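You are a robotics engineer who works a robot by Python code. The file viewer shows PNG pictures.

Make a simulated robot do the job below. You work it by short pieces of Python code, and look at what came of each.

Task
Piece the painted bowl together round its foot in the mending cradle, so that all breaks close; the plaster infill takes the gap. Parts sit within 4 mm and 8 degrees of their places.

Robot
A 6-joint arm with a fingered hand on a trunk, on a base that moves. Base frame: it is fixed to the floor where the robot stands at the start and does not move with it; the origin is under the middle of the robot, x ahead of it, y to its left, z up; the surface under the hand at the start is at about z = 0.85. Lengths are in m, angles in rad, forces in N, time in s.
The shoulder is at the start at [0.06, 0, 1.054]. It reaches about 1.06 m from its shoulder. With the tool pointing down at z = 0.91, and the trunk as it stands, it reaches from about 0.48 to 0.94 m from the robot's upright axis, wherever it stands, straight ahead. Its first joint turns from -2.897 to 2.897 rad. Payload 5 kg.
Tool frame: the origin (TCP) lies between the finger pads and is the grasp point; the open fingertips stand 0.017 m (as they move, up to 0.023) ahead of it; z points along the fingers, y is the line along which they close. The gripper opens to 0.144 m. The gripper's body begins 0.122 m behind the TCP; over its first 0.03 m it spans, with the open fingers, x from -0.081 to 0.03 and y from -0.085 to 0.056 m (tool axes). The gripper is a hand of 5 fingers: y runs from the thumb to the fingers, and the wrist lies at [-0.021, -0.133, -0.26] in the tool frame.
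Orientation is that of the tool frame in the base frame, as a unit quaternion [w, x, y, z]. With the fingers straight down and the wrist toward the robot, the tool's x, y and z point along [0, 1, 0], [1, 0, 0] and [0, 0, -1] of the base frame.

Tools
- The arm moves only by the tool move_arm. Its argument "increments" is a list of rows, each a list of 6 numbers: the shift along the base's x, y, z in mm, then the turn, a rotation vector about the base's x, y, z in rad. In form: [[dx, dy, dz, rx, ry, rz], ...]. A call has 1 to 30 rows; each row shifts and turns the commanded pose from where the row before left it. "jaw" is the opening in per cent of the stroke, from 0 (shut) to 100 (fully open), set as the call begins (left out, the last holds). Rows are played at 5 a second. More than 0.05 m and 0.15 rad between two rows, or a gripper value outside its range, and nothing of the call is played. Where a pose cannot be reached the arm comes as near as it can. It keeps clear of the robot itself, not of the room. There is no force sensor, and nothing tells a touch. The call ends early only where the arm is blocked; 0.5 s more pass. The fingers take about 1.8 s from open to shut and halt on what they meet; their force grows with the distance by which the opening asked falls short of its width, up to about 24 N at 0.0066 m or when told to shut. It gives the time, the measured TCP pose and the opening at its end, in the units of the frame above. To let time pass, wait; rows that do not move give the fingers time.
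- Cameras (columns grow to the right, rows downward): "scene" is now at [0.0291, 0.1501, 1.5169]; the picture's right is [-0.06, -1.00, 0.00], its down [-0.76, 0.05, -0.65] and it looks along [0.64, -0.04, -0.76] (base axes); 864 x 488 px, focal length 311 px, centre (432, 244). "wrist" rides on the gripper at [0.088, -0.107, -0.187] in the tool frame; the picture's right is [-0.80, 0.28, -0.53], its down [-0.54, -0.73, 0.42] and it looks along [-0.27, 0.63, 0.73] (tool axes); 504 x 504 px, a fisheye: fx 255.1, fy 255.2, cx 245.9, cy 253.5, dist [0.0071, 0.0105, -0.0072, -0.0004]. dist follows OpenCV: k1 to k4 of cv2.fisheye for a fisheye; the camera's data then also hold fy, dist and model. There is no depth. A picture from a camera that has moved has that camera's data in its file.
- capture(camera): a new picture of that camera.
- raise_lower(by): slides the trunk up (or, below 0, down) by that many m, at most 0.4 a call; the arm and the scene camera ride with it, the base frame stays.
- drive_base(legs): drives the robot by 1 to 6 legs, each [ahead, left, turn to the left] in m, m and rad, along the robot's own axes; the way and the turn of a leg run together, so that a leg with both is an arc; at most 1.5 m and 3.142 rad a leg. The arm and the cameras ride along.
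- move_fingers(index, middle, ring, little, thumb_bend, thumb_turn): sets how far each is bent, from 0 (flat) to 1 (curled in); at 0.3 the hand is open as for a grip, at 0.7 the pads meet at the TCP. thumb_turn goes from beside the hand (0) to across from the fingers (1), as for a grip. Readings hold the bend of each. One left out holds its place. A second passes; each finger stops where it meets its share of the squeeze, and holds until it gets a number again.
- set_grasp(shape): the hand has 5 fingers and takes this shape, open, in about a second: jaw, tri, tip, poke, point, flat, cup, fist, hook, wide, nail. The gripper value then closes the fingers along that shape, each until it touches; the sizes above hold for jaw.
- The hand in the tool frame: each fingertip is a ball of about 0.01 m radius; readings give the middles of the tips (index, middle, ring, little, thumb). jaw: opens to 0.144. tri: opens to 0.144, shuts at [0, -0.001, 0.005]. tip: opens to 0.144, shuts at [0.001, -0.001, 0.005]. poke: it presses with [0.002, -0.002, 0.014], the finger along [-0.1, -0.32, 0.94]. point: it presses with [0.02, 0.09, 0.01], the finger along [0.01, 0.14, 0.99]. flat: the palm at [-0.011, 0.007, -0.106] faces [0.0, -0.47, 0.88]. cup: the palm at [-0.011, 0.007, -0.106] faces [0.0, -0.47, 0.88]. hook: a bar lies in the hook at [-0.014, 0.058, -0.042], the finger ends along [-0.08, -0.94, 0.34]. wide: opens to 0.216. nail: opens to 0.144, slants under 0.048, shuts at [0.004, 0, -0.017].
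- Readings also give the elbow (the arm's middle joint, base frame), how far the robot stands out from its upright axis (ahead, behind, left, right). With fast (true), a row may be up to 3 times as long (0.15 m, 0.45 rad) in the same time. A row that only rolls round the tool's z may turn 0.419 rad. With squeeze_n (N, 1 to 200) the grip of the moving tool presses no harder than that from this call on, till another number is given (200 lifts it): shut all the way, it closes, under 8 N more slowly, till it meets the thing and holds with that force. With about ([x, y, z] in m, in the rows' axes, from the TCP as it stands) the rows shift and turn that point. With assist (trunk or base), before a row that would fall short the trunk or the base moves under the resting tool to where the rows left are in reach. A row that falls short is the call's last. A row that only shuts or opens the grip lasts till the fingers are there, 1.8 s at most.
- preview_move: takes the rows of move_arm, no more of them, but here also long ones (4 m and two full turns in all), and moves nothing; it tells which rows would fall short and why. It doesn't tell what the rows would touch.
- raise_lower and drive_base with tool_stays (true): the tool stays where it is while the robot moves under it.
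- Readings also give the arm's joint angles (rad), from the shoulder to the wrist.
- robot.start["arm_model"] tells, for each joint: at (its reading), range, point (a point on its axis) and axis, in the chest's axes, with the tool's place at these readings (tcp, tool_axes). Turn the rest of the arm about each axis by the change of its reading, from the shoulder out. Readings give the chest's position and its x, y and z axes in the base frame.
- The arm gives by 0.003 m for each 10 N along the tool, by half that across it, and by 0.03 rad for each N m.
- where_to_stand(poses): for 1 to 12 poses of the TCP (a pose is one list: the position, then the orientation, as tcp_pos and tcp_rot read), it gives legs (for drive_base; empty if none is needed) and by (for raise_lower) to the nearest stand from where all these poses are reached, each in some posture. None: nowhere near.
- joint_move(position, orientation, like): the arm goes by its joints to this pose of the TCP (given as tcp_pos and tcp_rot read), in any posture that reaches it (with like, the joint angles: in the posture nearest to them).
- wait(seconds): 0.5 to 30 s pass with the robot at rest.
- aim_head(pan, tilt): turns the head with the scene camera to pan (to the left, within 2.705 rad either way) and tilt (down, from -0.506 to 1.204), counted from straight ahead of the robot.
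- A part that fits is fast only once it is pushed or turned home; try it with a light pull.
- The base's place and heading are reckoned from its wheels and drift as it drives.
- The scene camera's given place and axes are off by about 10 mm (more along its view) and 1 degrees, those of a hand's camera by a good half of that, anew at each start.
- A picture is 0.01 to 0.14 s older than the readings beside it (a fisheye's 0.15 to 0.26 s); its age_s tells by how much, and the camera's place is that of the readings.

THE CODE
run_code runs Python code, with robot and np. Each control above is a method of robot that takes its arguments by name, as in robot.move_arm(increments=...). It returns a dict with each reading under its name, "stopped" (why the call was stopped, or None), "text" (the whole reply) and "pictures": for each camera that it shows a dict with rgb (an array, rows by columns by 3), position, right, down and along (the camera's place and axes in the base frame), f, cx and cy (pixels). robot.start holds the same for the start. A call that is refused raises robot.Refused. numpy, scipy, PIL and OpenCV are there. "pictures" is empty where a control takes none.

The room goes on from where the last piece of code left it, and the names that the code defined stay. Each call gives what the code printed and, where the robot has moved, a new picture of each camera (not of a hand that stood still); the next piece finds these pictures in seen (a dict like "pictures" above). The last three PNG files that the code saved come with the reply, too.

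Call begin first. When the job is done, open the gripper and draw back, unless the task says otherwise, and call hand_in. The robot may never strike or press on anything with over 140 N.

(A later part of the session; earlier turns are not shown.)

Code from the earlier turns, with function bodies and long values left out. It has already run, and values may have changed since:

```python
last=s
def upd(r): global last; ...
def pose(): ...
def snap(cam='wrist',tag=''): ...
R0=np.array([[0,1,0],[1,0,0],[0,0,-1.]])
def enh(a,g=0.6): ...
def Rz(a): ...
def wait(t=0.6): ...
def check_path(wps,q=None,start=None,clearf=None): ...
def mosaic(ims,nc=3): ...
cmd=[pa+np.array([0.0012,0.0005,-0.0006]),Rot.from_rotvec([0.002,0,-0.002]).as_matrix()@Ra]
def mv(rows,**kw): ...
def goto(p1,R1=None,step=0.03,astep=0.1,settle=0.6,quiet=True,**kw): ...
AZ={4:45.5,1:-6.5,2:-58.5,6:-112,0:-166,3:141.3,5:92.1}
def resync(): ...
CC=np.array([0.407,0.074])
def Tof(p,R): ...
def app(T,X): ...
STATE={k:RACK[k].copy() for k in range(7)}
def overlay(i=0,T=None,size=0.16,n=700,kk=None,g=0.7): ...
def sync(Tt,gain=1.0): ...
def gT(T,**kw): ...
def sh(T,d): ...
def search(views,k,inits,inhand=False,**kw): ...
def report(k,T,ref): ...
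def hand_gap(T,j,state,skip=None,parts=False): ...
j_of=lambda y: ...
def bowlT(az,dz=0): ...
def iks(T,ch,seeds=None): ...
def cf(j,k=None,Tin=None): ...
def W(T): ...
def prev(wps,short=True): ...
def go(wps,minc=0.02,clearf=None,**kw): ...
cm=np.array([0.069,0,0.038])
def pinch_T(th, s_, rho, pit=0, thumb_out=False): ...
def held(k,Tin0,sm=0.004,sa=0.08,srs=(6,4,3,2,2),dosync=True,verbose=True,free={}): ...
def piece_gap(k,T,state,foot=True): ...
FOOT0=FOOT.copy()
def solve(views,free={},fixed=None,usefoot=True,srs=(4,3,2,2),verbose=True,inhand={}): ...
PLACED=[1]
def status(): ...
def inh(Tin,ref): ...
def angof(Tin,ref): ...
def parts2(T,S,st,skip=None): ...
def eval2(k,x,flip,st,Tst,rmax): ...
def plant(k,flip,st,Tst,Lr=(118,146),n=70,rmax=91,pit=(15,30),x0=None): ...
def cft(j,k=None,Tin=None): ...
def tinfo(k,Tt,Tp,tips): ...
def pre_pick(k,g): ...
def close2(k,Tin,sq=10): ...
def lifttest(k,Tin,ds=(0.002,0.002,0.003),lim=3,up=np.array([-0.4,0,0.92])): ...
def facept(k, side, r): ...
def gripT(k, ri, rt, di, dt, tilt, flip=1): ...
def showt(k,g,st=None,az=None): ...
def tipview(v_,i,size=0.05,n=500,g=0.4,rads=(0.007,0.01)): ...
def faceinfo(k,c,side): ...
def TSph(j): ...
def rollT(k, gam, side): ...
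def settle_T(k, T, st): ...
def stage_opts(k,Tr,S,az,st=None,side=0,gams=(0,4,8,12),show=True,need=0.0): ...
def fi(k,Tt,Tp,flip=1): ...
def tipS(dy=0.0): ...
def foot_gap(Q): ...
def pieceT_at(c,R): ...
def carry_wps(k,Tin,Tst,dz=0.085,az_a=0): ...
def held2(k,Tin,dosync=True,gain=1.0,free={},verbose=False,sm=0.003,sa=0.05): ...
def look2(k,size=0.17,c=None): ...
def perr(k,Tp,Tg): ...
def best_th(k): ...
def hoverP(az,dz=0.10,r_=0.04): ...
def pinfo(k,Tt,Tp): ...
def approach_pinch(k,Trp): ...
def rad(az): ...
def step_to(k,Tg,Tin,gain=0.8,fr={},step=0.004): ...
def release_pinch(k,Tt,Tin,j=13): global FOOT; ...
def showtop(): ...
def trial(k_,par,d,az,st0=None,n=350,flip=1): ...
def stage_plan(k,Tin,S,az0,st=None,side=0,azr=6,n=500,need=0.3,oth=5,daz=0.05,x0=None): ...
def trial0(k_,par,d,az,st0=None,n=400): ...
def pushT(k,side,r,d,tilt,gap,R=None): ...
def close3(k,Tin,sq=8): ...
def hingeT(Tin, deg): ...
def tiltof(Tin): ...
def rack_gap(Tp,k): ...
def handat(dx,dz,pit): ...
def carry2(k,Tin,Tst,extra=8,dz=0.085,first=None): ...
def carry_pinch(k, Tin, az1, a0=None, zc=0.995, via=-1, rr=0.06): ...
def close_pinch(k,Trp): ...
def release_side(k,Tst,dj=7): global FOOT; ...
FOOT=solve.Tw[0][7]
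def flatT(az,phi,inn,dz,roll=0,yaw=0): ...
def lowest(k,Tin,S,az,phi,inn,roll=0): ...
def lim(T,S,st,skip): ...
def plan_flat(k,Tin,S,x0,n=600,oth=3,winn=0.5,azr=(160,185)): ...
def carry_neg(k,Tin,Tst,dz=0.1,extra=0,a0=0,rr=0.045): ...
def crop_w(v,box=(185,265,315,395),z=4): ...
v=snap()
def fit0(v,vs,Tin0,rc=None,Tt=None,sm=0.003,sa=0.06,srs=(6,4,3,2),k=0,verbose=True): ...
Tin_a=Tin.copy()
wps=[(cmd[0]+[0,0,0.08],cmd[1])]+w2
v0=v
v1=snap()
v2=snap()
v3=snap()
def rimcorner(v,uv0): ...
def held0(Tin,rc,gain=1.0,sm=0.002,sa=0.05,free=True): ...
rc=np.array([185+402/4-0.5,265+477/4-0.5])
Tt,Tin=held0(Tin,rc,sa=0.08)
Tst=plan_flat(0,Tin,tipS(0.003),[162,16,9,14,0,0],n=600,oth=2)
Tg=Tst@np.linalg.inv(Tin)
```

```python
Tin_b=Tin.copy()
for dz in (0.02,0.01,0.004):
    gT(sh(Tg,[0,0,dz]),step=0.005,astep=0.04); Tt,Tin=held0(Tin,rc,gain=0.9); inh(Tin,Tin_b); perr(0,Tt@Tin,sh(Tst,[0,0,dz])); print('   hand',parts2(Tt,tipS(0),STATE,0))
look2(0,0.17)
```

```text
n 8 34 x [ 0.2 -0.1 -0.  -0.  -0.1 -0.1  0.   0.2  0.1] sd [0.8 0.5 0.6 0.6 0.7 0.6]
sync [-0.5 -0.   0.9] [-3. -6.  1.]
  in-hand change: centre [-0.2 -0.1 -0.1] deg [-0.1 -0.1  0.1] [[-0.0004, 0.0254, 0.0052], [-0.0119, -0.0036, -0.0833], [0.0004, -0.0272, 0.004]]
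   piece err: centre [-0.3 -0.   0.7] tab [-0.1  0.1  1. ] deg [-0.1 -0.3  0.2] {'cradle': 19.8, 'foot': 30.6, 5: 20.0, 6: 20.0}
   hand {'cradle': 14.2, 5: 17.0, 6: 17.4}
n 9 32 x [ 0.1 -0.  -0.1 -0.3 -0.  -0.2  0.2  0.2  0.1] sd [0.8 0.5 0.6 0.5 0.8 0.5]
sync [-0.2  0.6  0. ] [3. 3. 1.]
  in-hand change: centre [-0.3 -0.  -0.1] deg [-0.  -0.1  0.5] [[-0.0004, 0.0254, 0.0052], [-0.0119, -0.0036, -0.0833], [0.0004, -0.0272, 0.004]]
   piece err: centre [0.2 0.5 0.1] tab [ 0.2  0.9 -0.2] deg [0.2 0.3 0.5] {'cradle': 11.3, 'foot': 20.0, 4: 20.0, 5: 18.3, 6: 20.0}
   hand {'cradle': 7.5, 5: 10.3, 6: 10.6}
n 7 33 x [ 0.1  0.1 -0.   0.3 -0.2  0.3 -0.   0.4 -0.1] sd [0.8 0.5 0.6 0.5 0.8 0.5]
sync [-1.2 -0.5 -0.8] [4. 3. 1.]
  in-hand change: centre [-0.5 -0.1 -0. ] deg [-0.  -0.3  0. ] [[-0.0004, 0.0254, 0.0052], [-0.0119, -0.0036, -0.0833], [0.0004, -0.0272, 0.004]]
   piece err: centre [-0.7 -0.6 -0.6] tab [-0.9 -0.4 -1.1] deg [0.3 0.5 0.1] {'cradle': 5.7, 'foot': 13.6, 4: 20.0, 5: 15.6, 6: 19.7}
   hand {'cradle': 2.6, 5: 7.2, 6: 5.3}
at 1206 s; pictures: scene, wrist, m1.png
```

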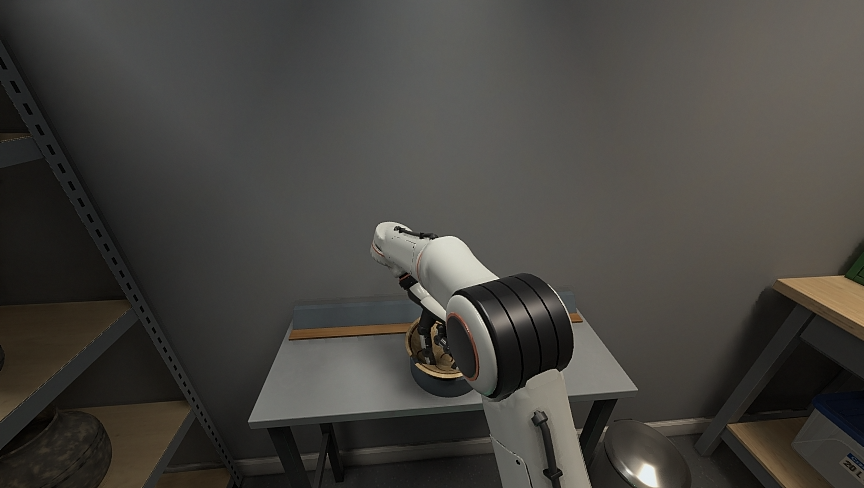

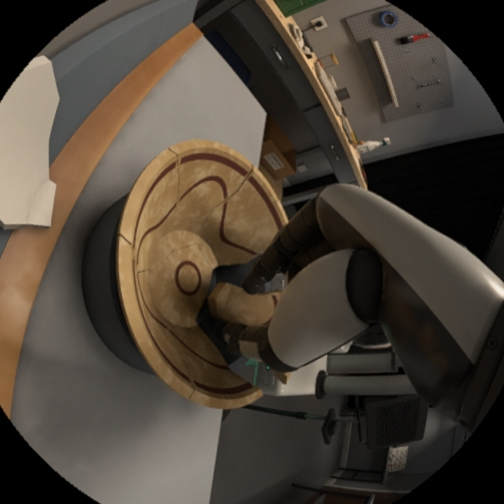

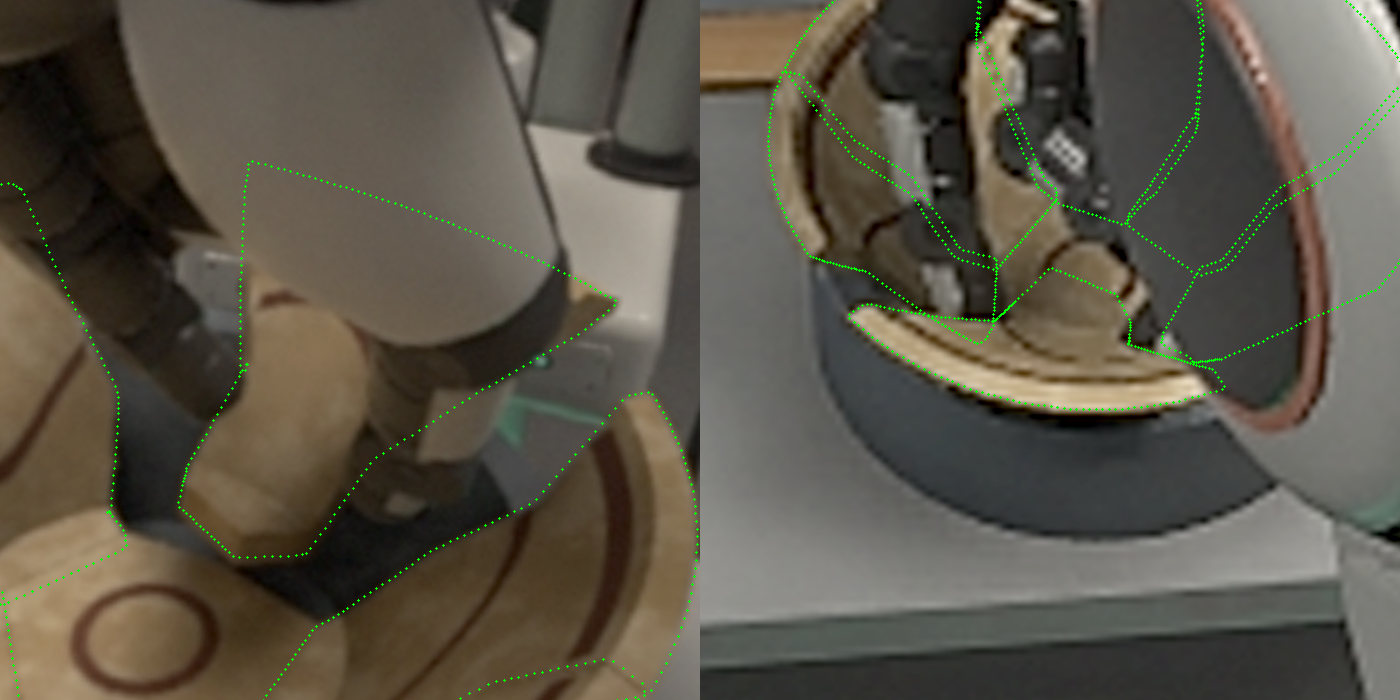

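```python
gT(sh(Tg,[0,0,0.0003]),step=0.002); Tt,Tin=held0(Tin,rc,gain=0.9); perr(0,Tt@Tin,Tst); print('   hand',parts2(Tt,tipS(0),STATE,0),parts2(Tt,tipS(0.0037),STATE,0),j_of(0.0263+0.0030))
Pb=Tt@Tin
mv([[0]*6]*3,jaw=28); wait(1.0); print(np.array(last['fingertips']).round(4)[[0,4]])
v=snap(); vs=snap('scene')
inits=[flatT(162,p_,i_,d_) for p_,i_,d_ in ((8,8,5),(12,11,4),(4,6,5),(15,13,5))]
Pn=search([v,vs],0,inits); Tl,Ps=solve([v,vs],free={0:(Pn,0.002,0.03),7:(FOOT,0.001,0.02),5:(STATE[5],0.001,0.01),6:(STATE[6],0.001,0.01)},verbose=True); sync(Tl[0])
c_=app(Ps[0],cm); azc=np.degrees(np.arctan2(c_[1]-CC[1],c_[0]-CC[0])); print(azc); report(0,Ps[0],bowlT(azc)); STATE[0]=Ps[0]; print(parts2(Tl[0],tipS(0),STATE),piece_gap(0,Ps[0],STATE)); look2(0,0.18)
```

```text
n 6 42 x [-0.1  0.  -0.  -0.2  0.3 -0.1  0.1  0.2  0.1] sd [0.8 0.5 0.6 0.4 0.7 0.5]
sync [ 1.2 -0.   0.3] [-6.  3.  1.]
   piece err: centre [ 1.6 -0.   0.7] tab [1.5 0.  0.5] deg [-0.4  0.3  0.3] {'cradle': 4.7, 'foot': 10.4, 4: 20.0, 5: 13.1, 6: 17.5}
   hand {'cradle': 2.6, 5: 4.0, 6: 4.3} {'cradle': 1.0, 5: 1.3, 6: 2.3} 26.549295774647888
[[-0.0001  0.0302  0.0047]
 [ 0.0002 -0.0317  0.0039]]
score 102
obs [(0, 1, 49, 0.7), (0, 2, 112, 0.4), (0, 3, 58, 0.4), (0, 0, 53, 0.3), (0, 7, 33, 0.3), (0, 5, 59, 0.4), (0, 6, 78, 0.5), (1, 4, 14, 0.3), (1, 0, 56, 0.3), (1, 7, 6, 0.2), (1, 5, 33, 0.5), (1, -1, 22, 0.1)]
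cam corr [[-1.4, 0.8, -0.4, 1.6, 0.6, 0.8], [0.0, 0.0, -0.1, 0.1, 0.4, 0.3]]
piece 0 shift mm [-0.4  0.3 -0.1] turn deg [-0.2  0.1  0. ] sd [0.4 0.2 0.3 0.3 0.5 0.3]
piece 7 shift mm [ 0.   0.2 -0. ] turn deg [0. 0. 0.] sd [0.2 0.1 0.1 0.1 0.1 1. ]
piece 5 shift mm [ 0.   0.7 -0.1] turn deg [-0.1 -0.  -0. ] sd [0.4 0.1 0.4 0.2 0.3 0.2]
piece 6 shift mm [0.2 0.2 0.4] turn deg [-0.1 -0.4  0.2] sd [0.3 0.3 0.3 0.3 0.3 0.4]
sync [ 0.6 -0.   0.5] [-3. -8. -2.]
161.83394446864733
k 0 heel shift [-13.3  -0.9   7.2] turn deg [-0.2 16.   1.5] rim [0.3083 0.1053 0.929 ] minz 0.8774
{'cradle': 1.3, 0: 0.6, 5: 0.6, 6: 1.9} {'cradle': 0.4, 'foot': 3.3, 4: 20.0, 5: 8.3, 6: 12.4}
at 1210 s; pictures: scene, wrist, m1.png
```

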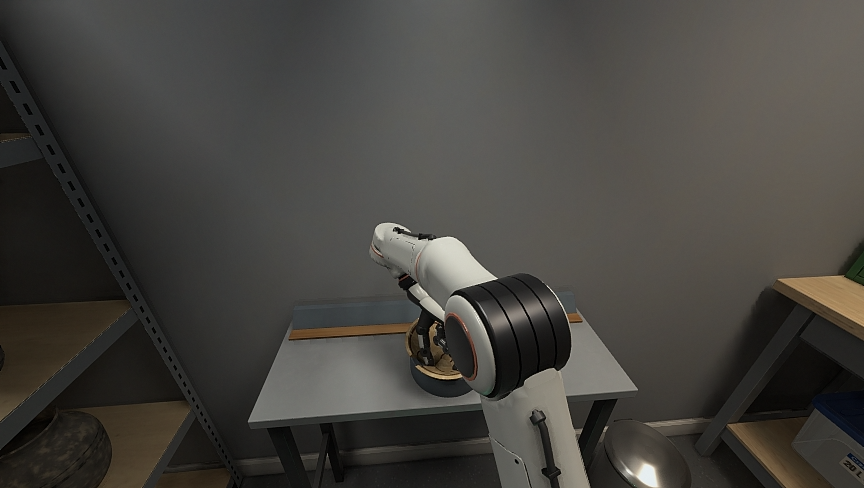

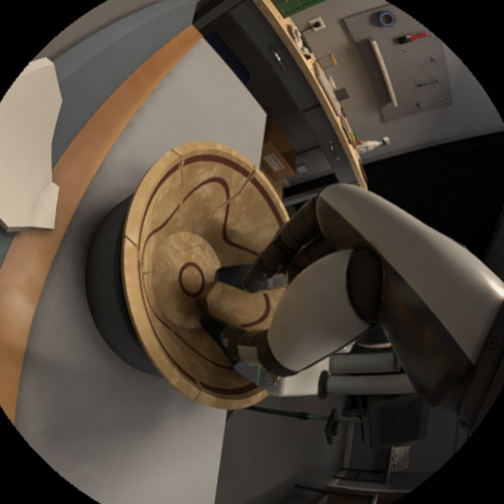

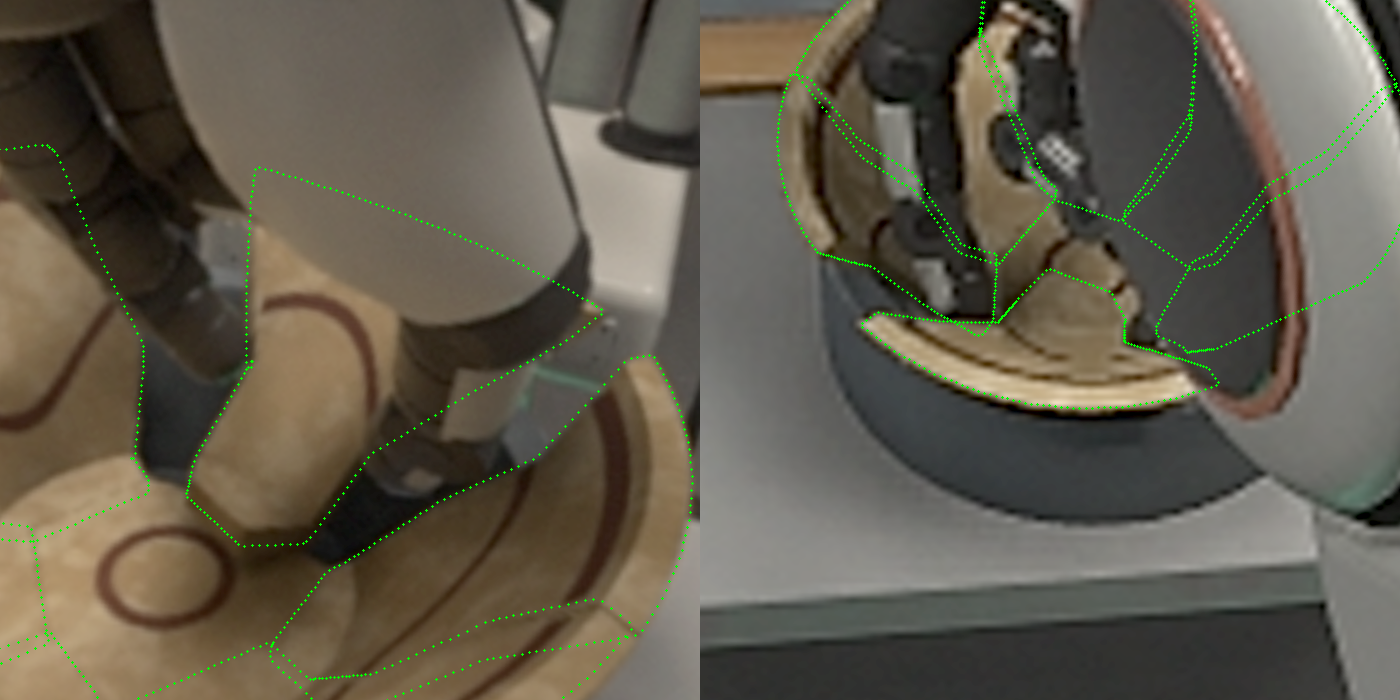

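```python
T0=Tof(*cmd); S=tipS(0.0); z_=np.array([0,0,1.]); inw=-rad(162)
for nm,dirn in (('back',-cmd[1][:,2]),('up',z_),('b+in',-cmd[1][:,2]+0.4*inw),('b+in2',-cmd[1][:,2]+0.8*inw)):
    dirn=dirn/np.linalg.norm(dirn); print(nm,dirn.round(2),[parts2(sh(T0,dirn*d),S,STATE) for d in (0.002,0.004,0.008,0.015,0.03,0.05)])
```

```text
back [ 0.38 -0.1   0.92] [{'cradle': 2.9, 0: 1.6, 5: 1.8, 6: 3.1}, {'cradle': 4.6, 0: 2.6, 5: 3.0, 6: 4.3}, {'cradle': 7.9, 0: 4.7, 5: 5.6, 6: 7.0}, {'cradle': 13.5, 0: 9.6, 5: 10.3, 6: 11.8}, {'cradle': 25.6, 0: 22.2, 5: 21.1, 6: 22.5}, {}]
up [0. 0. 1.] [{'cradle': 2.5, 0: 1.0, 5: 1.9, 6: 3.2}, {'cradle': 3.8, 0: 1.5, 5: 3.2, 6: 4.5}, {'cradle': 6.2, 0: 2.4, 5: 5.8, 6: 7.2}, {'cradle': 10.5, 0: 5.5, 5: 10.3, 6: 11.8}, {'cradle': 20.9, 0: 15.2, 5: 18.5, 6: 21.6}, {0: 30.0, 5: 29.5, 6: 34.3}]
b+in [ 0.63 -0.19  0.76] [{'cradle': 3.1, 0: 1.9, 5: 1.6, 6: 2.8}, {'cradle': 4.9, 0: 3.2, 5: 2.7, 6: 3.9}, {'cradle': 8.4, 0: 6.0, 4: 31.6, 5: 5.2, 6: 6.5}, {'cradle': 14.5, 0: 11.6, 4: 31.5, 5: 10.3, 6: 11.4}, {'cradle': 27.1, 0: 25.4, 4: 31.3, 5: 21.5, 6: 22.2}, {6: 34.7}]
b+in2 [ 0.76 -0.23  0.61] [{'cradle': 3.1, 0: 2.1, 5: 1.4, 6: 2.6}, {'cradle': 4.9, 0: 3.5, 4: 31.4, 5: 2.4, 6: 3.6}, {'cradle': 8.4, 0: 6.1, 4: 30.4, 5: 4.8, 6: 6.0}, {'cradle': 14.5, 0: 11.5, 4: 29.3, 5: 9.7, 6: 10.5}, {'cradle': 26.1, 0: 24.6, 4: 27.2, 5: 20.8, 6: 20.6}, {'wall': 30.3, 4: 31.7, 5: 32.1, 6: 30.5}]
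at 1210 s; pictures: none, as the robot has not moved
```

```python
b_=-cmd[1][:,2]; p1=cmd[0]+b_*0.04; p2=p1+[-0.01,0,0.06]
print(prev([(p1,cmd[1]),(p2,cmd[1])]))
goto(cmd[0]+b_*0.012,step=0.003,settle=0); goto(p1,step=0.008,settle=0); goto(p2,step=0.02)
v=snap(); vs=snap('scene'); Tl,Ps=solve([v,vs],free={0:(STATE[0],0.002,0.03),7:(FOOT,0.001,0.02),**{m:(STATE[m],0.001,0.01) for m in PLACED}},verbose=False); sync(Tl[0]); report(0,Ps[0],STATE[0]); FOOT=Ps.pop(7); STATE.update(Ps); status(); look2(0,0.2)
for th in (-3,0):
  for s_ in (11,12.5):
    Tr_=pinch_T(th,s_,0,0)@Tof([0,0.0003,0],np.eye(3)); Tg=STATE[0]@Tr_; print(th,s_,[hand_gap(Tg,j,STATE,0,True) for j in (4,14)],[q_.round(2) for q_ in iks(Tg,None)] if False else '')
```

```text
would fall short: row 2 (row 2: joint 5 at its end (1 is at the shoulder); short by 0.012 m and 0.017 rad; the last pose is in reach with the trunk moved by 0.05 m; with assist the robot looks for a place from which the rows are in reach)
err mm [  1.9  -0.4 -11.2] mrad [ 8. -2. -1.]
sync [ -0.7  -0.7 -11. ] [ 7. -1. -1.]
k 0 heel shift [ 0.1 -0.1 -0.2] turn deg [ 0.  -0.4  0.1] rim [0.3086 0.1052 0.9293] minz 0.8772
foot off mm [-0.6  0.7] deg 0.6
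 k 1 centre [-0.6  0.5 -0.4] heel [-1.1  0.4 -0. ] rim [-0.1  0.5 -0.8] deg [-0.   0.8 -0. ] max vertex 1.2
 k 4 centre [ 0.2  0.1 -0.1] heel [ 0.1  0.2 -0.1] rim [ 0.3  0.1 -0.2] deg [ 0.   0.1 -0.1] max vertex 0.4
 k 2 centre [-0.8 -0.1 -0.4] heel [-1.4 -0.3  0. ] rim [-0.2 -0.  -0.9] deg [-0.3  1.  -0.1] max vertex 1.5
 k 6 centre [-0.3 -0.4 -0.1] heel [-0.4 -0.4 -0.1] rim [-0.2 -0.4 -0.2] deg [ 0.   0.1 -0.1] max vertex 0.6
 k 5 centre [ 0.3 -0.6  0.1] heel [ 0.4 -0.2  0.1] rim [ 0.3 -1.1  0.2] deg [ 0.4 -0.2 -0.4] max vertex 1.2
-3 11 [{'cradle': 1.7}, {'cradle': 5.2}] 
-3 12.5 [{'cradle': 0.5}, {'cradle': 4.0}] 
0 11 [{'cradle': 1.5}, {'cradle': 5.1}] 
0 12.5 [{'cradle': 0.3}, {'cradle': 3.9}]
at 1214 s; pictures: scene, wrist, m1.png
```

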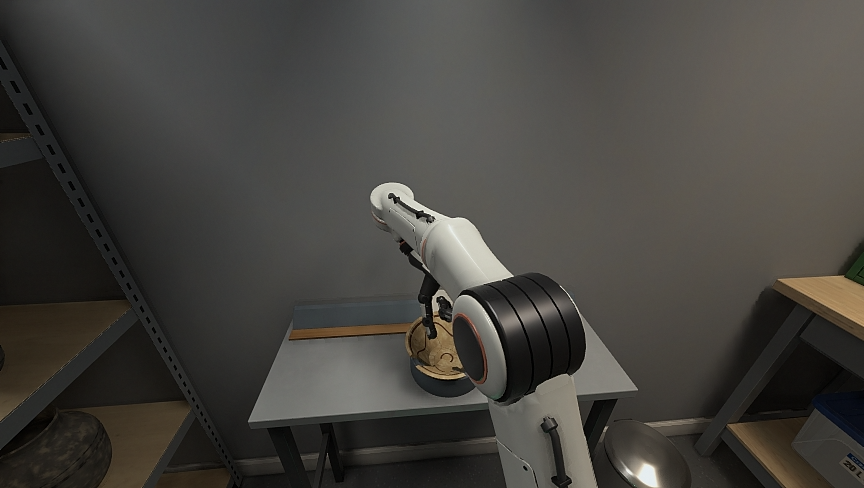

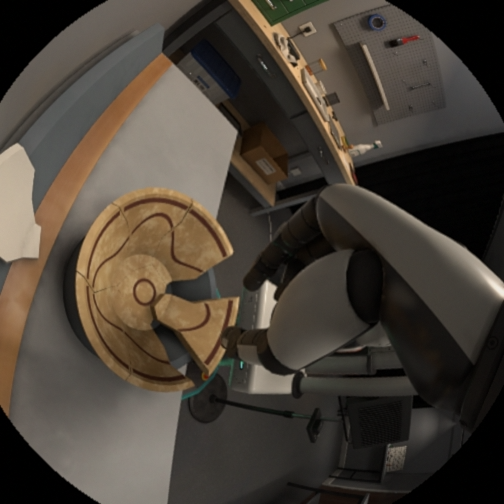

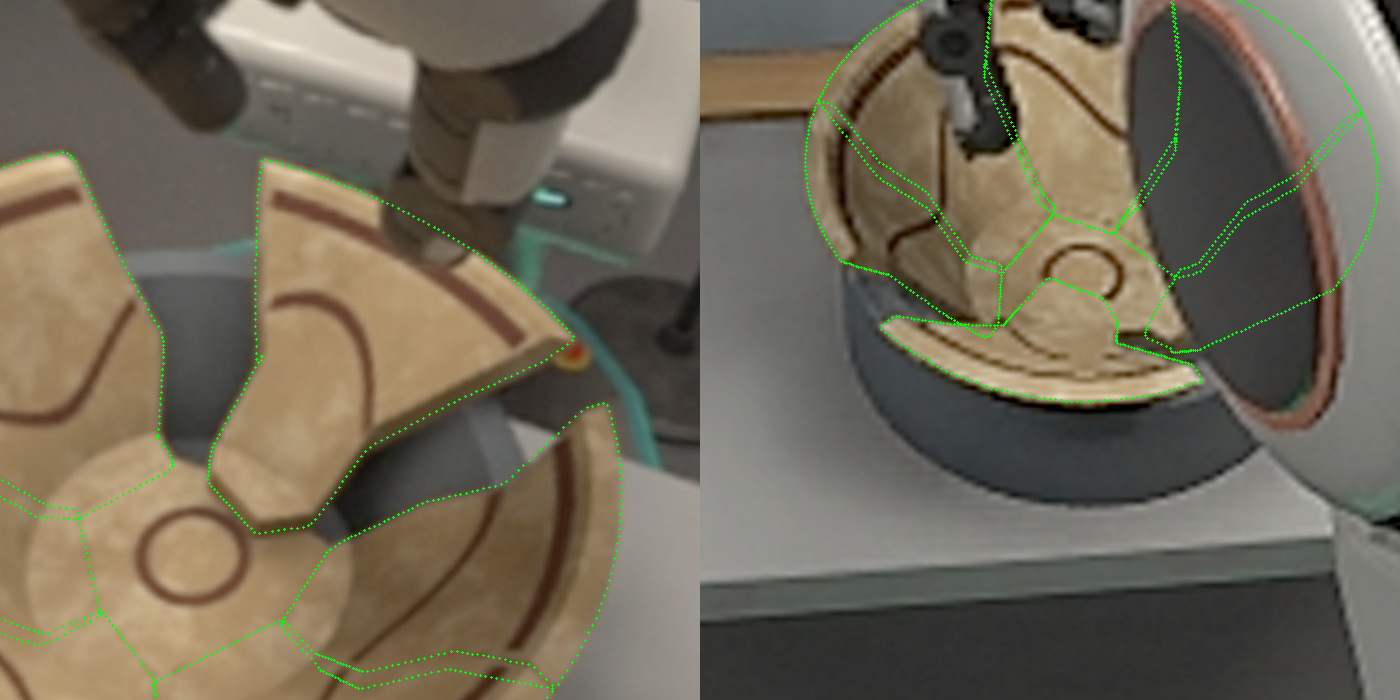

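```python
Trp=pinch_T(-0.7,12.0,0,0)@Tof([0,0.0003,0],np.eye(3)); Tg=STATE[0]@Trp
go([(np.array([0.385,0.07,1.01]),Rz(-95)@R0),(np.array([0.39,0.07,1.04]),Rz(-50)@R0)],minc=0.02,clearf=cft(28)); print((pose()[0]-cmd[0])*1000); resync()
upd(robot.set_grasp(shape='tri')); mv([[0]*6]*2,jaw=14,squeeze_n=200); wait(0.8)
wps=[(np.array([0.39,0.08,1.04]),Rz(10)@R0),(np.array([0.40,0.08,1.04]),Rz(75)@R0),hoverP(100,0.09),hoverP(130,0.07,0.07),W(sh(Tg,-Tg[:3,2]*0.04+[0,0,0.01]))]
print(check_path(wps+[W(Tg)],start=cmd,clearf=cf(14)),prev(wps+[W(Tg)]))
go(wps,minc=0.012,clearf=cf(14))
v=snap(); Tl,Ps=solve([v],free={0:(STATE[0],0.001,0.02)},verbose=True); sync(Tl[0]); print(last['joint angles'])
```

```text
[ 2.6 -1.7 -1. ]
{'clear': 0.0043, 'ikerr': 0.0, 'jump': 0.2, 'm5': 0.92, 'q': array([-0.5131, -0.2873,  0.    ,  2.266 , -0.562 ,  1.1435, -2.5183])} every row is in reach
obs [(0, 1, 125, 0.4), (0, 2, 124, 0.6), (0, 4, 131, 0.5), (0, 5, 111, 0.6), (0, 6, 108, 0.5), (0, 7, 23, 0.2), (0, 0, 99, 0.4), (0, -1, 15, 0.4)]
cam corr [[-1.0, 0.5, -0.2, 0.9, -1.5, 3.8]]
piece 0 shift mm [-0.2 -0.2 -0.3] turn deg [-0.1  0.6 -0.2] sd [0.5 0.2 0.8 0.3 0.2 0.2]
sync [-1.5  4.   0.6] [-9. -1.  2.]
[-0.606, -0.377, 0.0, 2.251, -0.623, 1.3, -2.503]
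at 1234 s; pictures: scene, wrist
```

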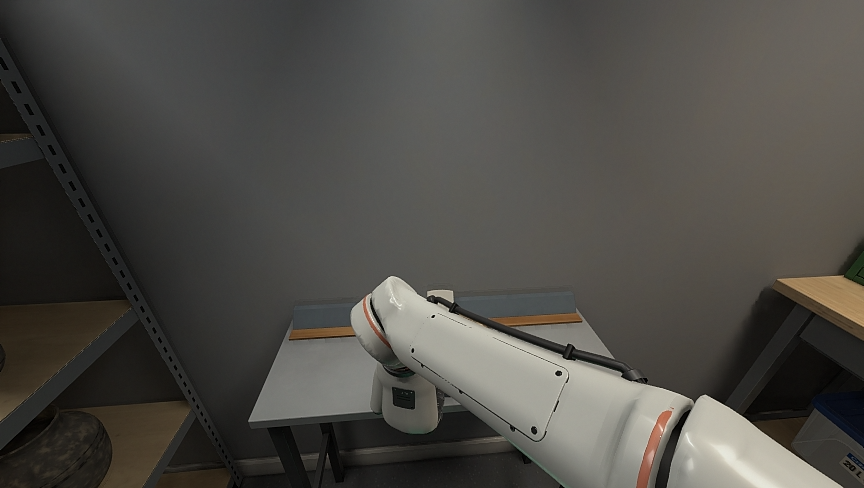

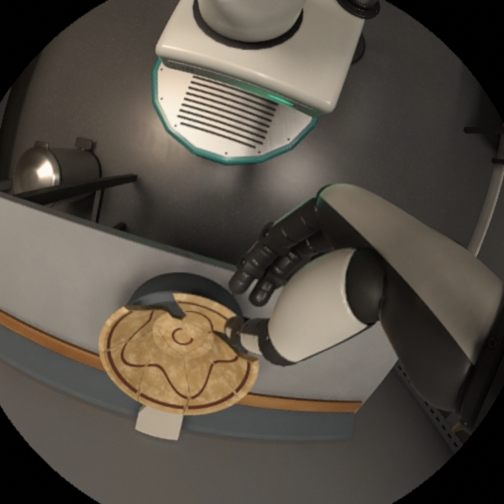

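```python
Trp=pinch_T(-0.7,12.8,0,0)@Tof([0,0.0,0],np.eye(3))
Tin=approach_pinch(0,Trp); print(hand_gap(Tof(*cmd),14,STATE,0,True),hand_gap(Tof(*cmd),4,STATE,0,True))
mosaic([overlay(0,app(STATE[0],cm),0.18)],1).save('m1.png')
```

```text
sync [ 0.  -0.3  0.8] [ 0. -2.  1.]
sync [ 1.6  0.4 -0. ] [-0.  0.  1.]
sync [ 0.1  0.3 -0.9] [-0. -0.  1.]
off (tool axes) [-0.2 -0.   0.3]
sync [ 0.3  0.1 -0.2] [ 0. -0.  1.]
    ['idx gap 18.1 s 10.9', 'mid gap 18.4 s 10.6', 'th gap 17.4 s 8.9']
{'cradle': 3.3} {'cradle': -0.2}
at 1240 s; pictures: scene, wrist, m1.png
```

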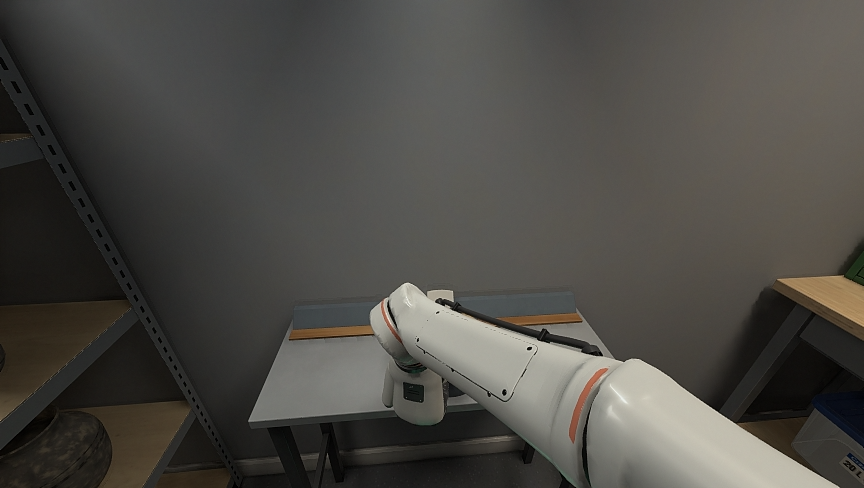

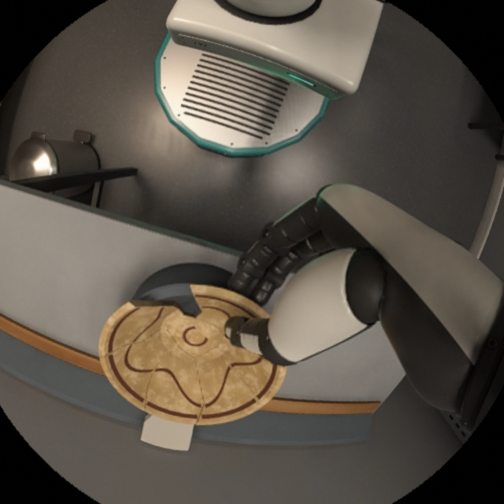

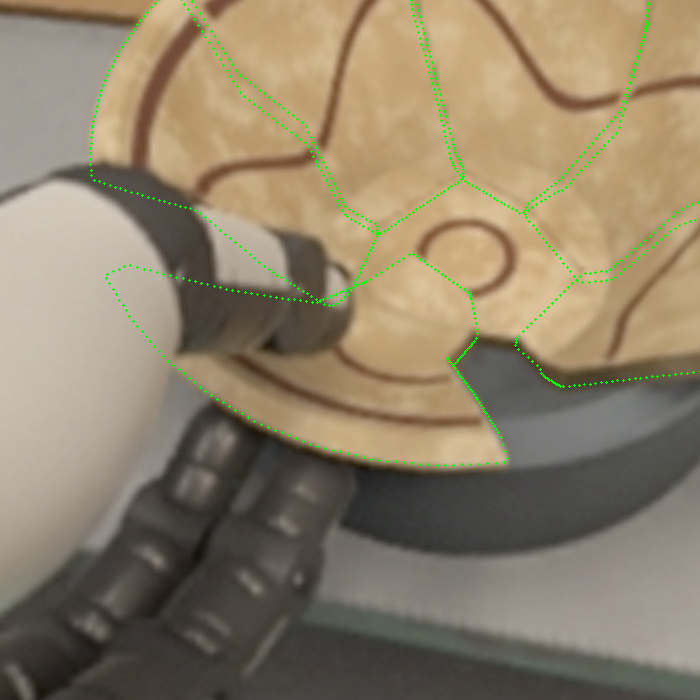

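```python
Tt,Tin=close_pinch(0,Trp)
Tin_a=Tin.copy()
for d in (0.003,0.005,0.012):
    goto(cmd[0]+[0,0,d],step=0.003); Tt,Tin=held(0,Tin,dosync=False,verbose=False,sm=0.0008,sa=0.04); inh(Tin,Tin_a); print(piece_gap(0,Tt@Tin,STATE))
sync(Tt)
az=-171; wps=carry_pinch(0,Tin,az,a0=150,rr=0.04,zc=1.005); wps.append(W(sh(bowlT(az,0.045),rad(az)*0.002)@np.linalg.inv(Tin)))
print(check_path(wps[1:],start=wps[0],clearf=cf(3,0,Tin))); print(prev(wps+[W(bowlT(-166)@np.linalg.inv(Tin))]))
mosaic([overlay(0,app(Tt@Tin,cm),0.18)],1).save('m1.png')
```

```text
in-hand change: centre [-1.5 -1.3  0.3] deg [ 0.4 -1.4  2.8] [[0.0121, 0.0112, 0.0057], [-0.0123, 0.0116, 0.0052], [-0.0003, -0.0129, 0.0036]]
k 0 heel shift [-0.2 -1.9  0.2] turn deg [ 0.4 -1.5  2.9] rim [0.31   0.1045 0.9314] minz 0.8775
  in-hand change: centre [-1.4 -1.4 -0.4] deg [ 0.1 -0.7  2.1] [[0.0127, 0.0109, 0.0064], [-0.0132, 0.0123, 0.0052], [-0.0003, -0.0129, 0.0036]]
    ['idx gap 10.9 s 9.1', 'mid gap 11.5 s 8.4', 'th gap 8.9 s 6.7']
k 0 heel shift [-0.6 -1.9 -0.3] turn deg [ 0.1 -0.8  2.2] rim [0.3099 0.1048 0.9302] minz 0.8771
0.0036 {'cradle': 1.0, 'foot': 2.8, 4: 20.0, 5: 6.9, 6: 13.7}
  in-hand change: centre [-0.   0.  -0.1] deg [ 0.  0. -0.] [[0.0127, 0.0109, 0.0064], [-0.0132, 0.0123, 0.0052], [-0.0003, -0.0129, 0.0036]]
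{'cradle': 2.6, 'foot': 5.4, 4: 20.0, 5: 8.2, 6: 15.1}
  in-hand change: centre [-0.3 -0.6  0. ] deg [ 0.1 -0.2  0.8] [[0.0125, 0.0094, 0.0058], [-0.0132, 0.0123, 0.0052], [-0.0003, -0.0129, 0.0036]]
{'cradle': 7.7, 'foot': 10.8, 4: 20.0, 5: 12.9, 6: 18.0}
  in-hand change: centre [-0.4 -0.7 -0. ] deg [-0.  -0.1  0.9] [[0.0125, 0.0094, 0.0058], [-0.0132, 0.0123, 0.0052], [-0.0003, -0.0129, 0.0036]]
{'cradle': 16.9, 'foot': 22.2, 4: 20.0, 5: 20.0, 6: 20.0}
sync [-0.5 -1.2  0.5] [ 1.  3. -5.]
{'clear': 0.0213, 'ikerr': 0.0, 'jump': 0.29, 'm5': 1.5, 'q': array([-0.2132, -0.2837,  0.    ,  2.0707, -0.4688,  1.5781,  2.7962])}
every row is in reach
at 1250 s; pictures: scene, wrist, m1.png
```

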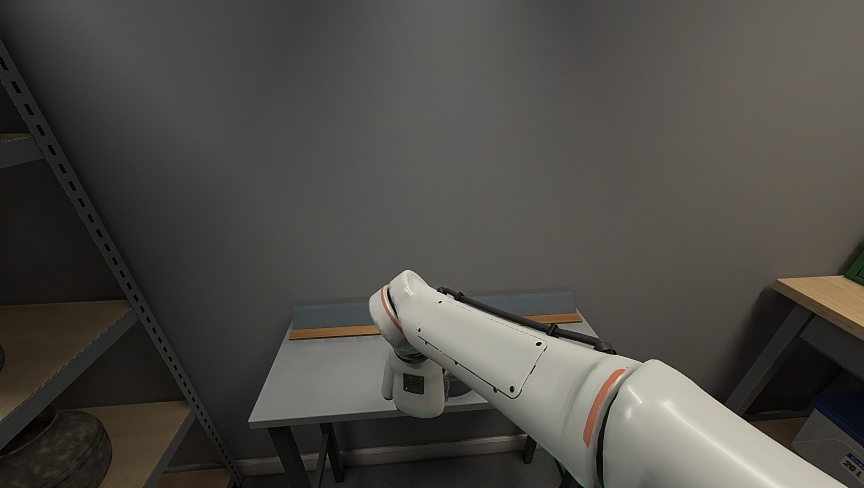

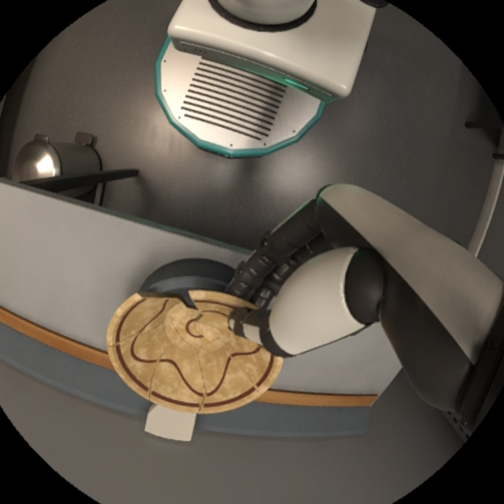

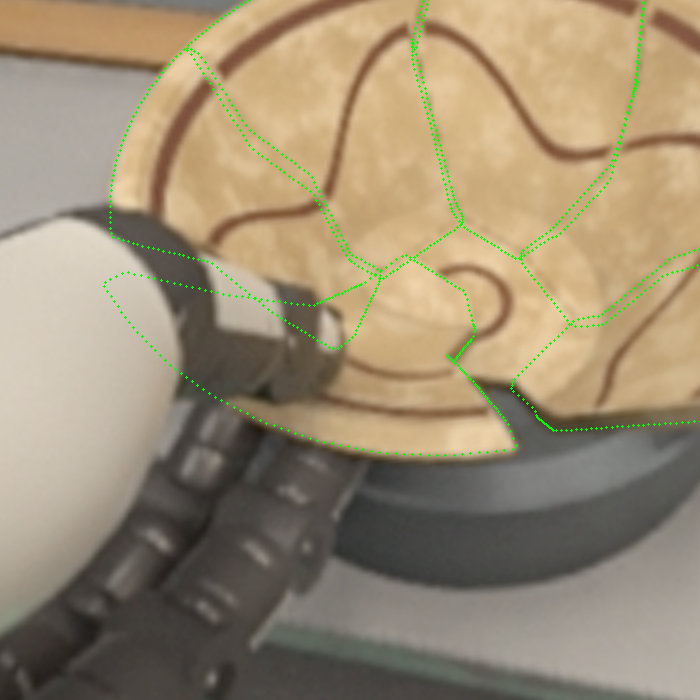

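```python
Tin_a=Tin.copy()
goto(*wps[0],step=0.012,settle=0)
go(wps[1:4],minc=0.012,clearf=cf(3,0,Tin),step=0.015,astep=0.06)
Tt,Tin=held2(0,Tin,sm=0.0015,sa=0.04); inh(Tin,Tin_a); pinfo(0,Tt,Tt@Tin)
if angof(Tin,Tin_a)<3:
    go(wps[4:8],minc=0.012,clearf=cf(3,0,Tin),step=0.015,astep=0.06)
    Tt,Tin=held2(0,Tin,sm=0.0015,sa=0.04); inh(Tin,Tin_a); pinfo(0,Tt,Tt@Tin); look2(0,0.2)
    if angof(Tin,Tin_a)<4:
        go(wps[8:],minc=0.008,clearf=cf(3,0,Tin),step=0.015,astep=0.06)
        Tt,Tin=held2(0,Tin,sm=0.0015); inh(Tin,Tin_a); perr(0,Tt@Tin,sh(bowlT(az,0.045),rad(az)*0.002)); pinfo(0,Tt,Tt@Tin)
look2(0,0.2)
```

```text
sync [-0.4  0.6  1.4] [-4.  2.  1.]
  in-hand change: centre [ 0.1  0.8 -0.2] deg [ 1.7 -0.4 -0.1] [[0.0131, 0.0102, 0.0064], [-0.0132, 0.0123, 0.0052], [-0.0003, -0.0129, 0.0036]]
    ['idx gap 10.9 s 9.0', 'mid gap 11.4 s 8.0', 'th gap 8.6 s 6.3']
sync [ 0.1  0.2 -0.4] [-9.  3.  1.]
  in-hand change: centre [0.7 0.9 0.6] deg [ 0.8 -0.3 -0.3] [[0.0127, 0.0107, 0.0059], [-0.0122, 0.0123, 0.0044], [-0.0003, -0.0129, 0.0036]]
    ['idx gap 11.1 s 9.4', 'mid gap 11.5 s 8.3', 'th gap 8.7 s 7.3']
sync [-2.   1.4 -0.4] [-4.  6.  1.]
  in-hand change: centre [-0.2  0.3 -0.9] deg [ 0.4  0.1 -0.3] [[0.0117, 0.0112, 0.0062], [-0.0122, 0.0111, 0.0059], [-0.0003, -0.0129, 0.0036]]
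   piece err: centre [-2.   1.1 -1.4] tab [-2.1  0.5 -1.7] deg [-0.6  0.2 -0.2] {'cradle': 23.5, 'foot': 38.4, 5: 20.0, 6: 19.8}
    ['idx gap 11.1 s 7.9', 'mid gap 9.9 s 8.1', 'th gap 9.1 s 5.7']
at 1283 s; pictures: scene, wrist, m1.png
```

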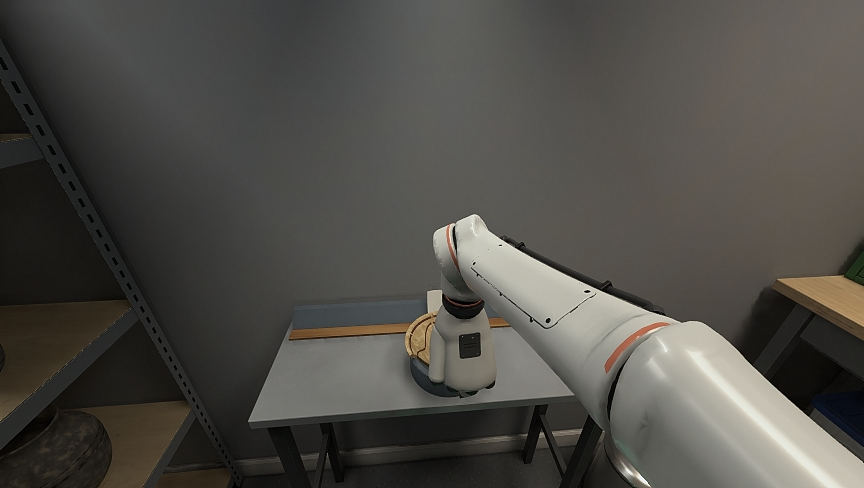

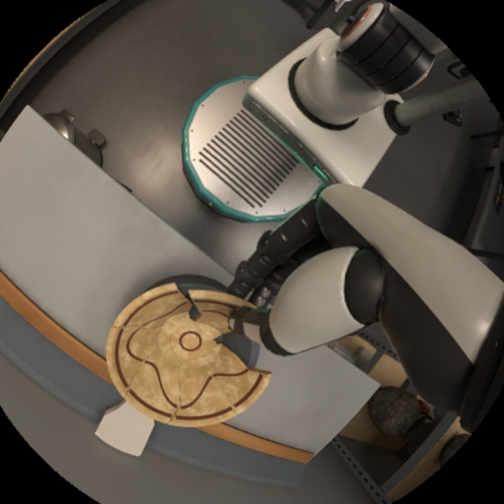

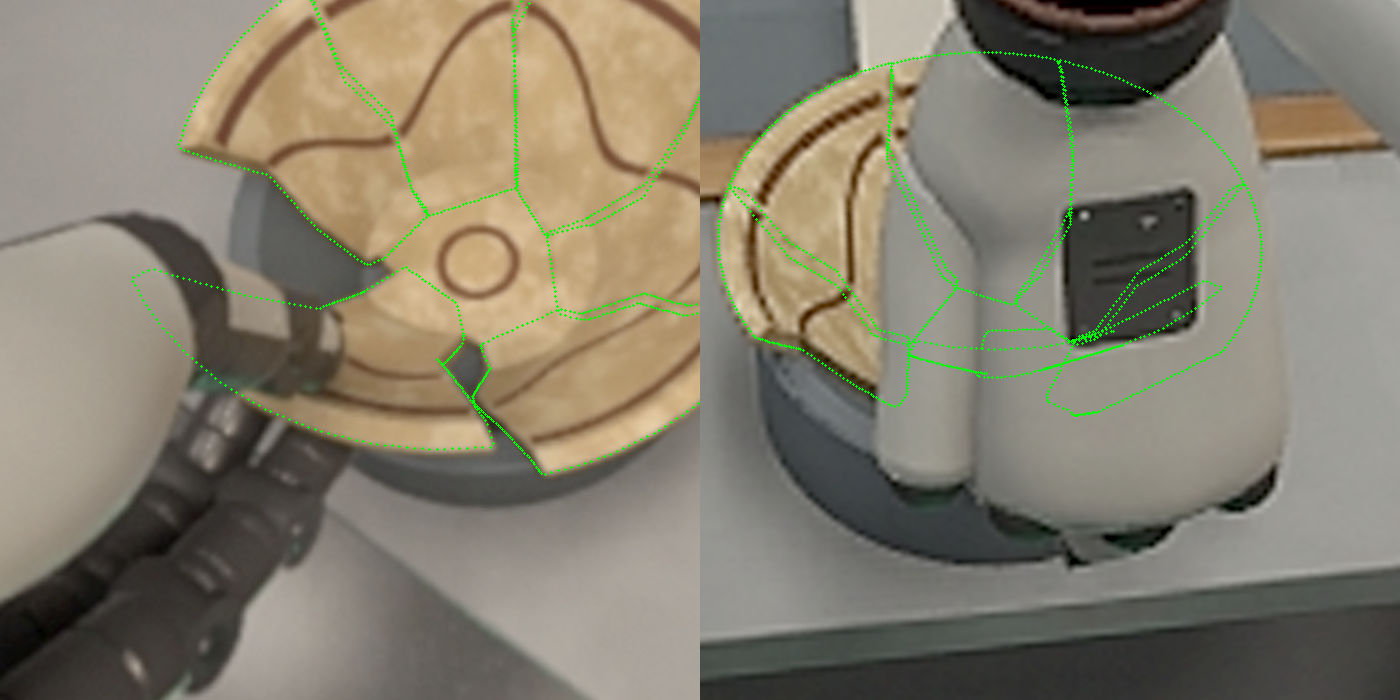

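```python
def step_w(k,Tg,Tin,gain=0.8,fr={},step=0.004,sm=0.0005,sa=0.015):
    gT(Tg@np.linalg.inv(Tin),step=step,astep=0.04); v=snap(); Tl,Ps=solve([v],inhand={k:(Tin,sm,sa)},free=fr,srs=(4,3,2,2),verbose=False); Tt,Tn=Tl[0],Ps[k]; sync(Tt,gain); perr(k,Tt@Tn,Tg); inh(Tn,Tin); pinfo(k,Tt,Tt@Tn)
    held2.Ps={m:P for m,P in Ps.items() if m!=k}
    for m,P in held2.Ps.items():
        if m==7: print('     foot',((P[:2,3]-FOOT0[:2,3])*1000).round(1),end='')
        else: print('  k%d moved'%m,((app(P,cm)-app(STATE[m],cm))*1000).round(1),end='')
    print(); return Tt,Tn
for azo,dz,ro in ((-3,0.012,0.0025),(-2.8,0.0075,0.0025),(-2.6,0.0048,0.0025),(-2.2,0.003,0.0017),(-1.7,0.0016,0.0009),(-1,0.0007,0.0003),(0,0,0)):
    az=AZ[0]+azo; print(azo,dz,ro,piece_gap(0,sh(bowlT(az,dz),rad(az)*ro),STATE))
fr={6:(STATE[6],0.0006,0.01),7:(FOOT,0.0007,0.015)}
for azo,dz,ro in ((-4,0.024,0.003),(-3.4,0.013,0.003),(-3.1,0.0085,0.003),(-2.9,0.0058,0.0029)):
    az=AZ[0]+azo; Tt,Tin=step_w(0,sh(bowlT(az,dz),rad(az)*ro),Tin,fr=fr,step=0.005)
mosaic([overlay(0,app(Tt@Tin,cm),0.16,n=900)],1).save('m1.png')
```

```text
-3 0.012 0.0025 {'cradle': 5.4, 'foot': 7.2, 2: 20.0, 5: 20.0, 6: 3.0}
-2.8 0.0075 0.0025 {'cradle': 2.6, 'foot': 3.1, 2: 20.0, 5: 20.0, 6: 2.8}
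-2.6 0.0048 0.0025 {'cradle': 1.0, 'foot': 1.9, 2: 20.0, 5: 20.0, 6: 2.6}
-2.2 0.003 0.0017 {'cradle': 0.5, 'foot': 1.1, 2: 20.0, 5: 20.0, 6: 2.1}
-1.7 0.0016 0.0009 {'cradle': 0.3, 'foot': 0.3, 2: 20.0, 5: 20.0, 6: 1.3}
-1 0.0007 0.0003 {'cradle': 0.2, 'foot': -0.2, 2: 20.0, 5: 20.0, 6: 0.6}
0 0 0 {'cradle': 0.0, 'foot': -0.6, 2: 20.0, 5: 20.0, 6: -0.6}
sync [ 0.4  1.  -0.7] [-7. -5. -4.]
   piece err: centre [ 0.4  1.3 -0.4] tab [ 0.7  1.8 -0. ] deg [ 0.4 -0.5  0.2] {'cradle': 12.7, 'foot': 19.1, 2: 20.0, 5: 20.0, 6: 9.3}
  in-hand change: centre [ 0.  -0.7  0.2] deg [-0.8  0.4  0.5] [[0.0117, 0.0112, 0.0062], [-0.0129, 0.0118, 0.0044], [-0.0003, -0.0129, 0.0036]]
    ['idx gap 11.0 s 7.8', 'mid gap 10.6 s 6.9', 'th gap 9.1 s 5.9']
  k6 moved [0.2 0.2 0.2]     foot [-0.7  0.7]
sync [ 0.6  0.2 -0.3] [8. 2. 2.]
   piece err: centre [ 0.5  0.6 -0.3] tab [ 0.3  1.3 -0.3] deg [0.7 0.2 0.3] {'cradle': 5.8, 'foot': 8.1, 2: 20.0, 5: 20.0, 6: 4.3}
  in-hand change: centre [ 0.  -0.1 -0. ] deg [-0.3 -0.1  0.1] [[0.0117, 0.0112, 0.0062], [-0.0129, 0.0118, 0.0044], [-0.0003, -0.0129, 0.0036]]
    ['idx gap 11.0 s 7.8', 'mid gap 10.6 s 7.0', 'th gap 9.1 s 5.9']
  k6 moved [0.3 0.2 0.2]     foot [-0.7  0.6]
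sync [0.7 0.1 0.2] [-6. -3. -0.]
   piece err: centre [ 0.8 -0.   0.2] tab [ 0.8 -0.2  0.3] deg [-0.3 -0.1 -0.1] {'cradle': 3.6, 'foot': 4.0, 2: 20.0, 5: 20.0, 6: 2.6}
  in-hand change: centre [-0.  -0.1 -0. ] deg [-0.1 -0.1 -0. ] [[0.0117, 0.0112, 0.0062], [-0.0129, 0.0118, 0.0044], [-0.0003, -0.0129, 0.0036]]
    ['idx gap 11.0 s 7.7', 'mid gap 10.7 s 7.0', 'th gap 9.1 s 5.9']
  k6 moved [0.4 0.1 0.2]     foot [-0.7  0.6]
sync [ 0.6 -0.7  0.4] [ 3. -1. -5.]
   piece err: centre [ 0.6 -0.7  0.4] tab [ 0.7 -0.9  0.5] deg [ 0.1 -0.1 -0.3] {'cradle': 1.7, 'foot': 2.0, 2: 20.0, 5: 20.0, 6: 2.0}
  in-hand change: centre [ 0.1 -0.  -0. ] deg [0.1 0.  0. ] [[0.0117, 0.0112, 0.0062], [-0.0129, 0.0118, 0.0044], [-0.0003, -0.0129, 0.0036]]
    ['idx gap 11.0 s 7.8', 'mid gap 10.6 s 7.0', 'th gap 9.2 s 5.9']
  k6 moved [0.2 0.2 0.3]     foot [-0.8  0.7]
at 1288 s; pictures: scene, wrist, m1.png
```

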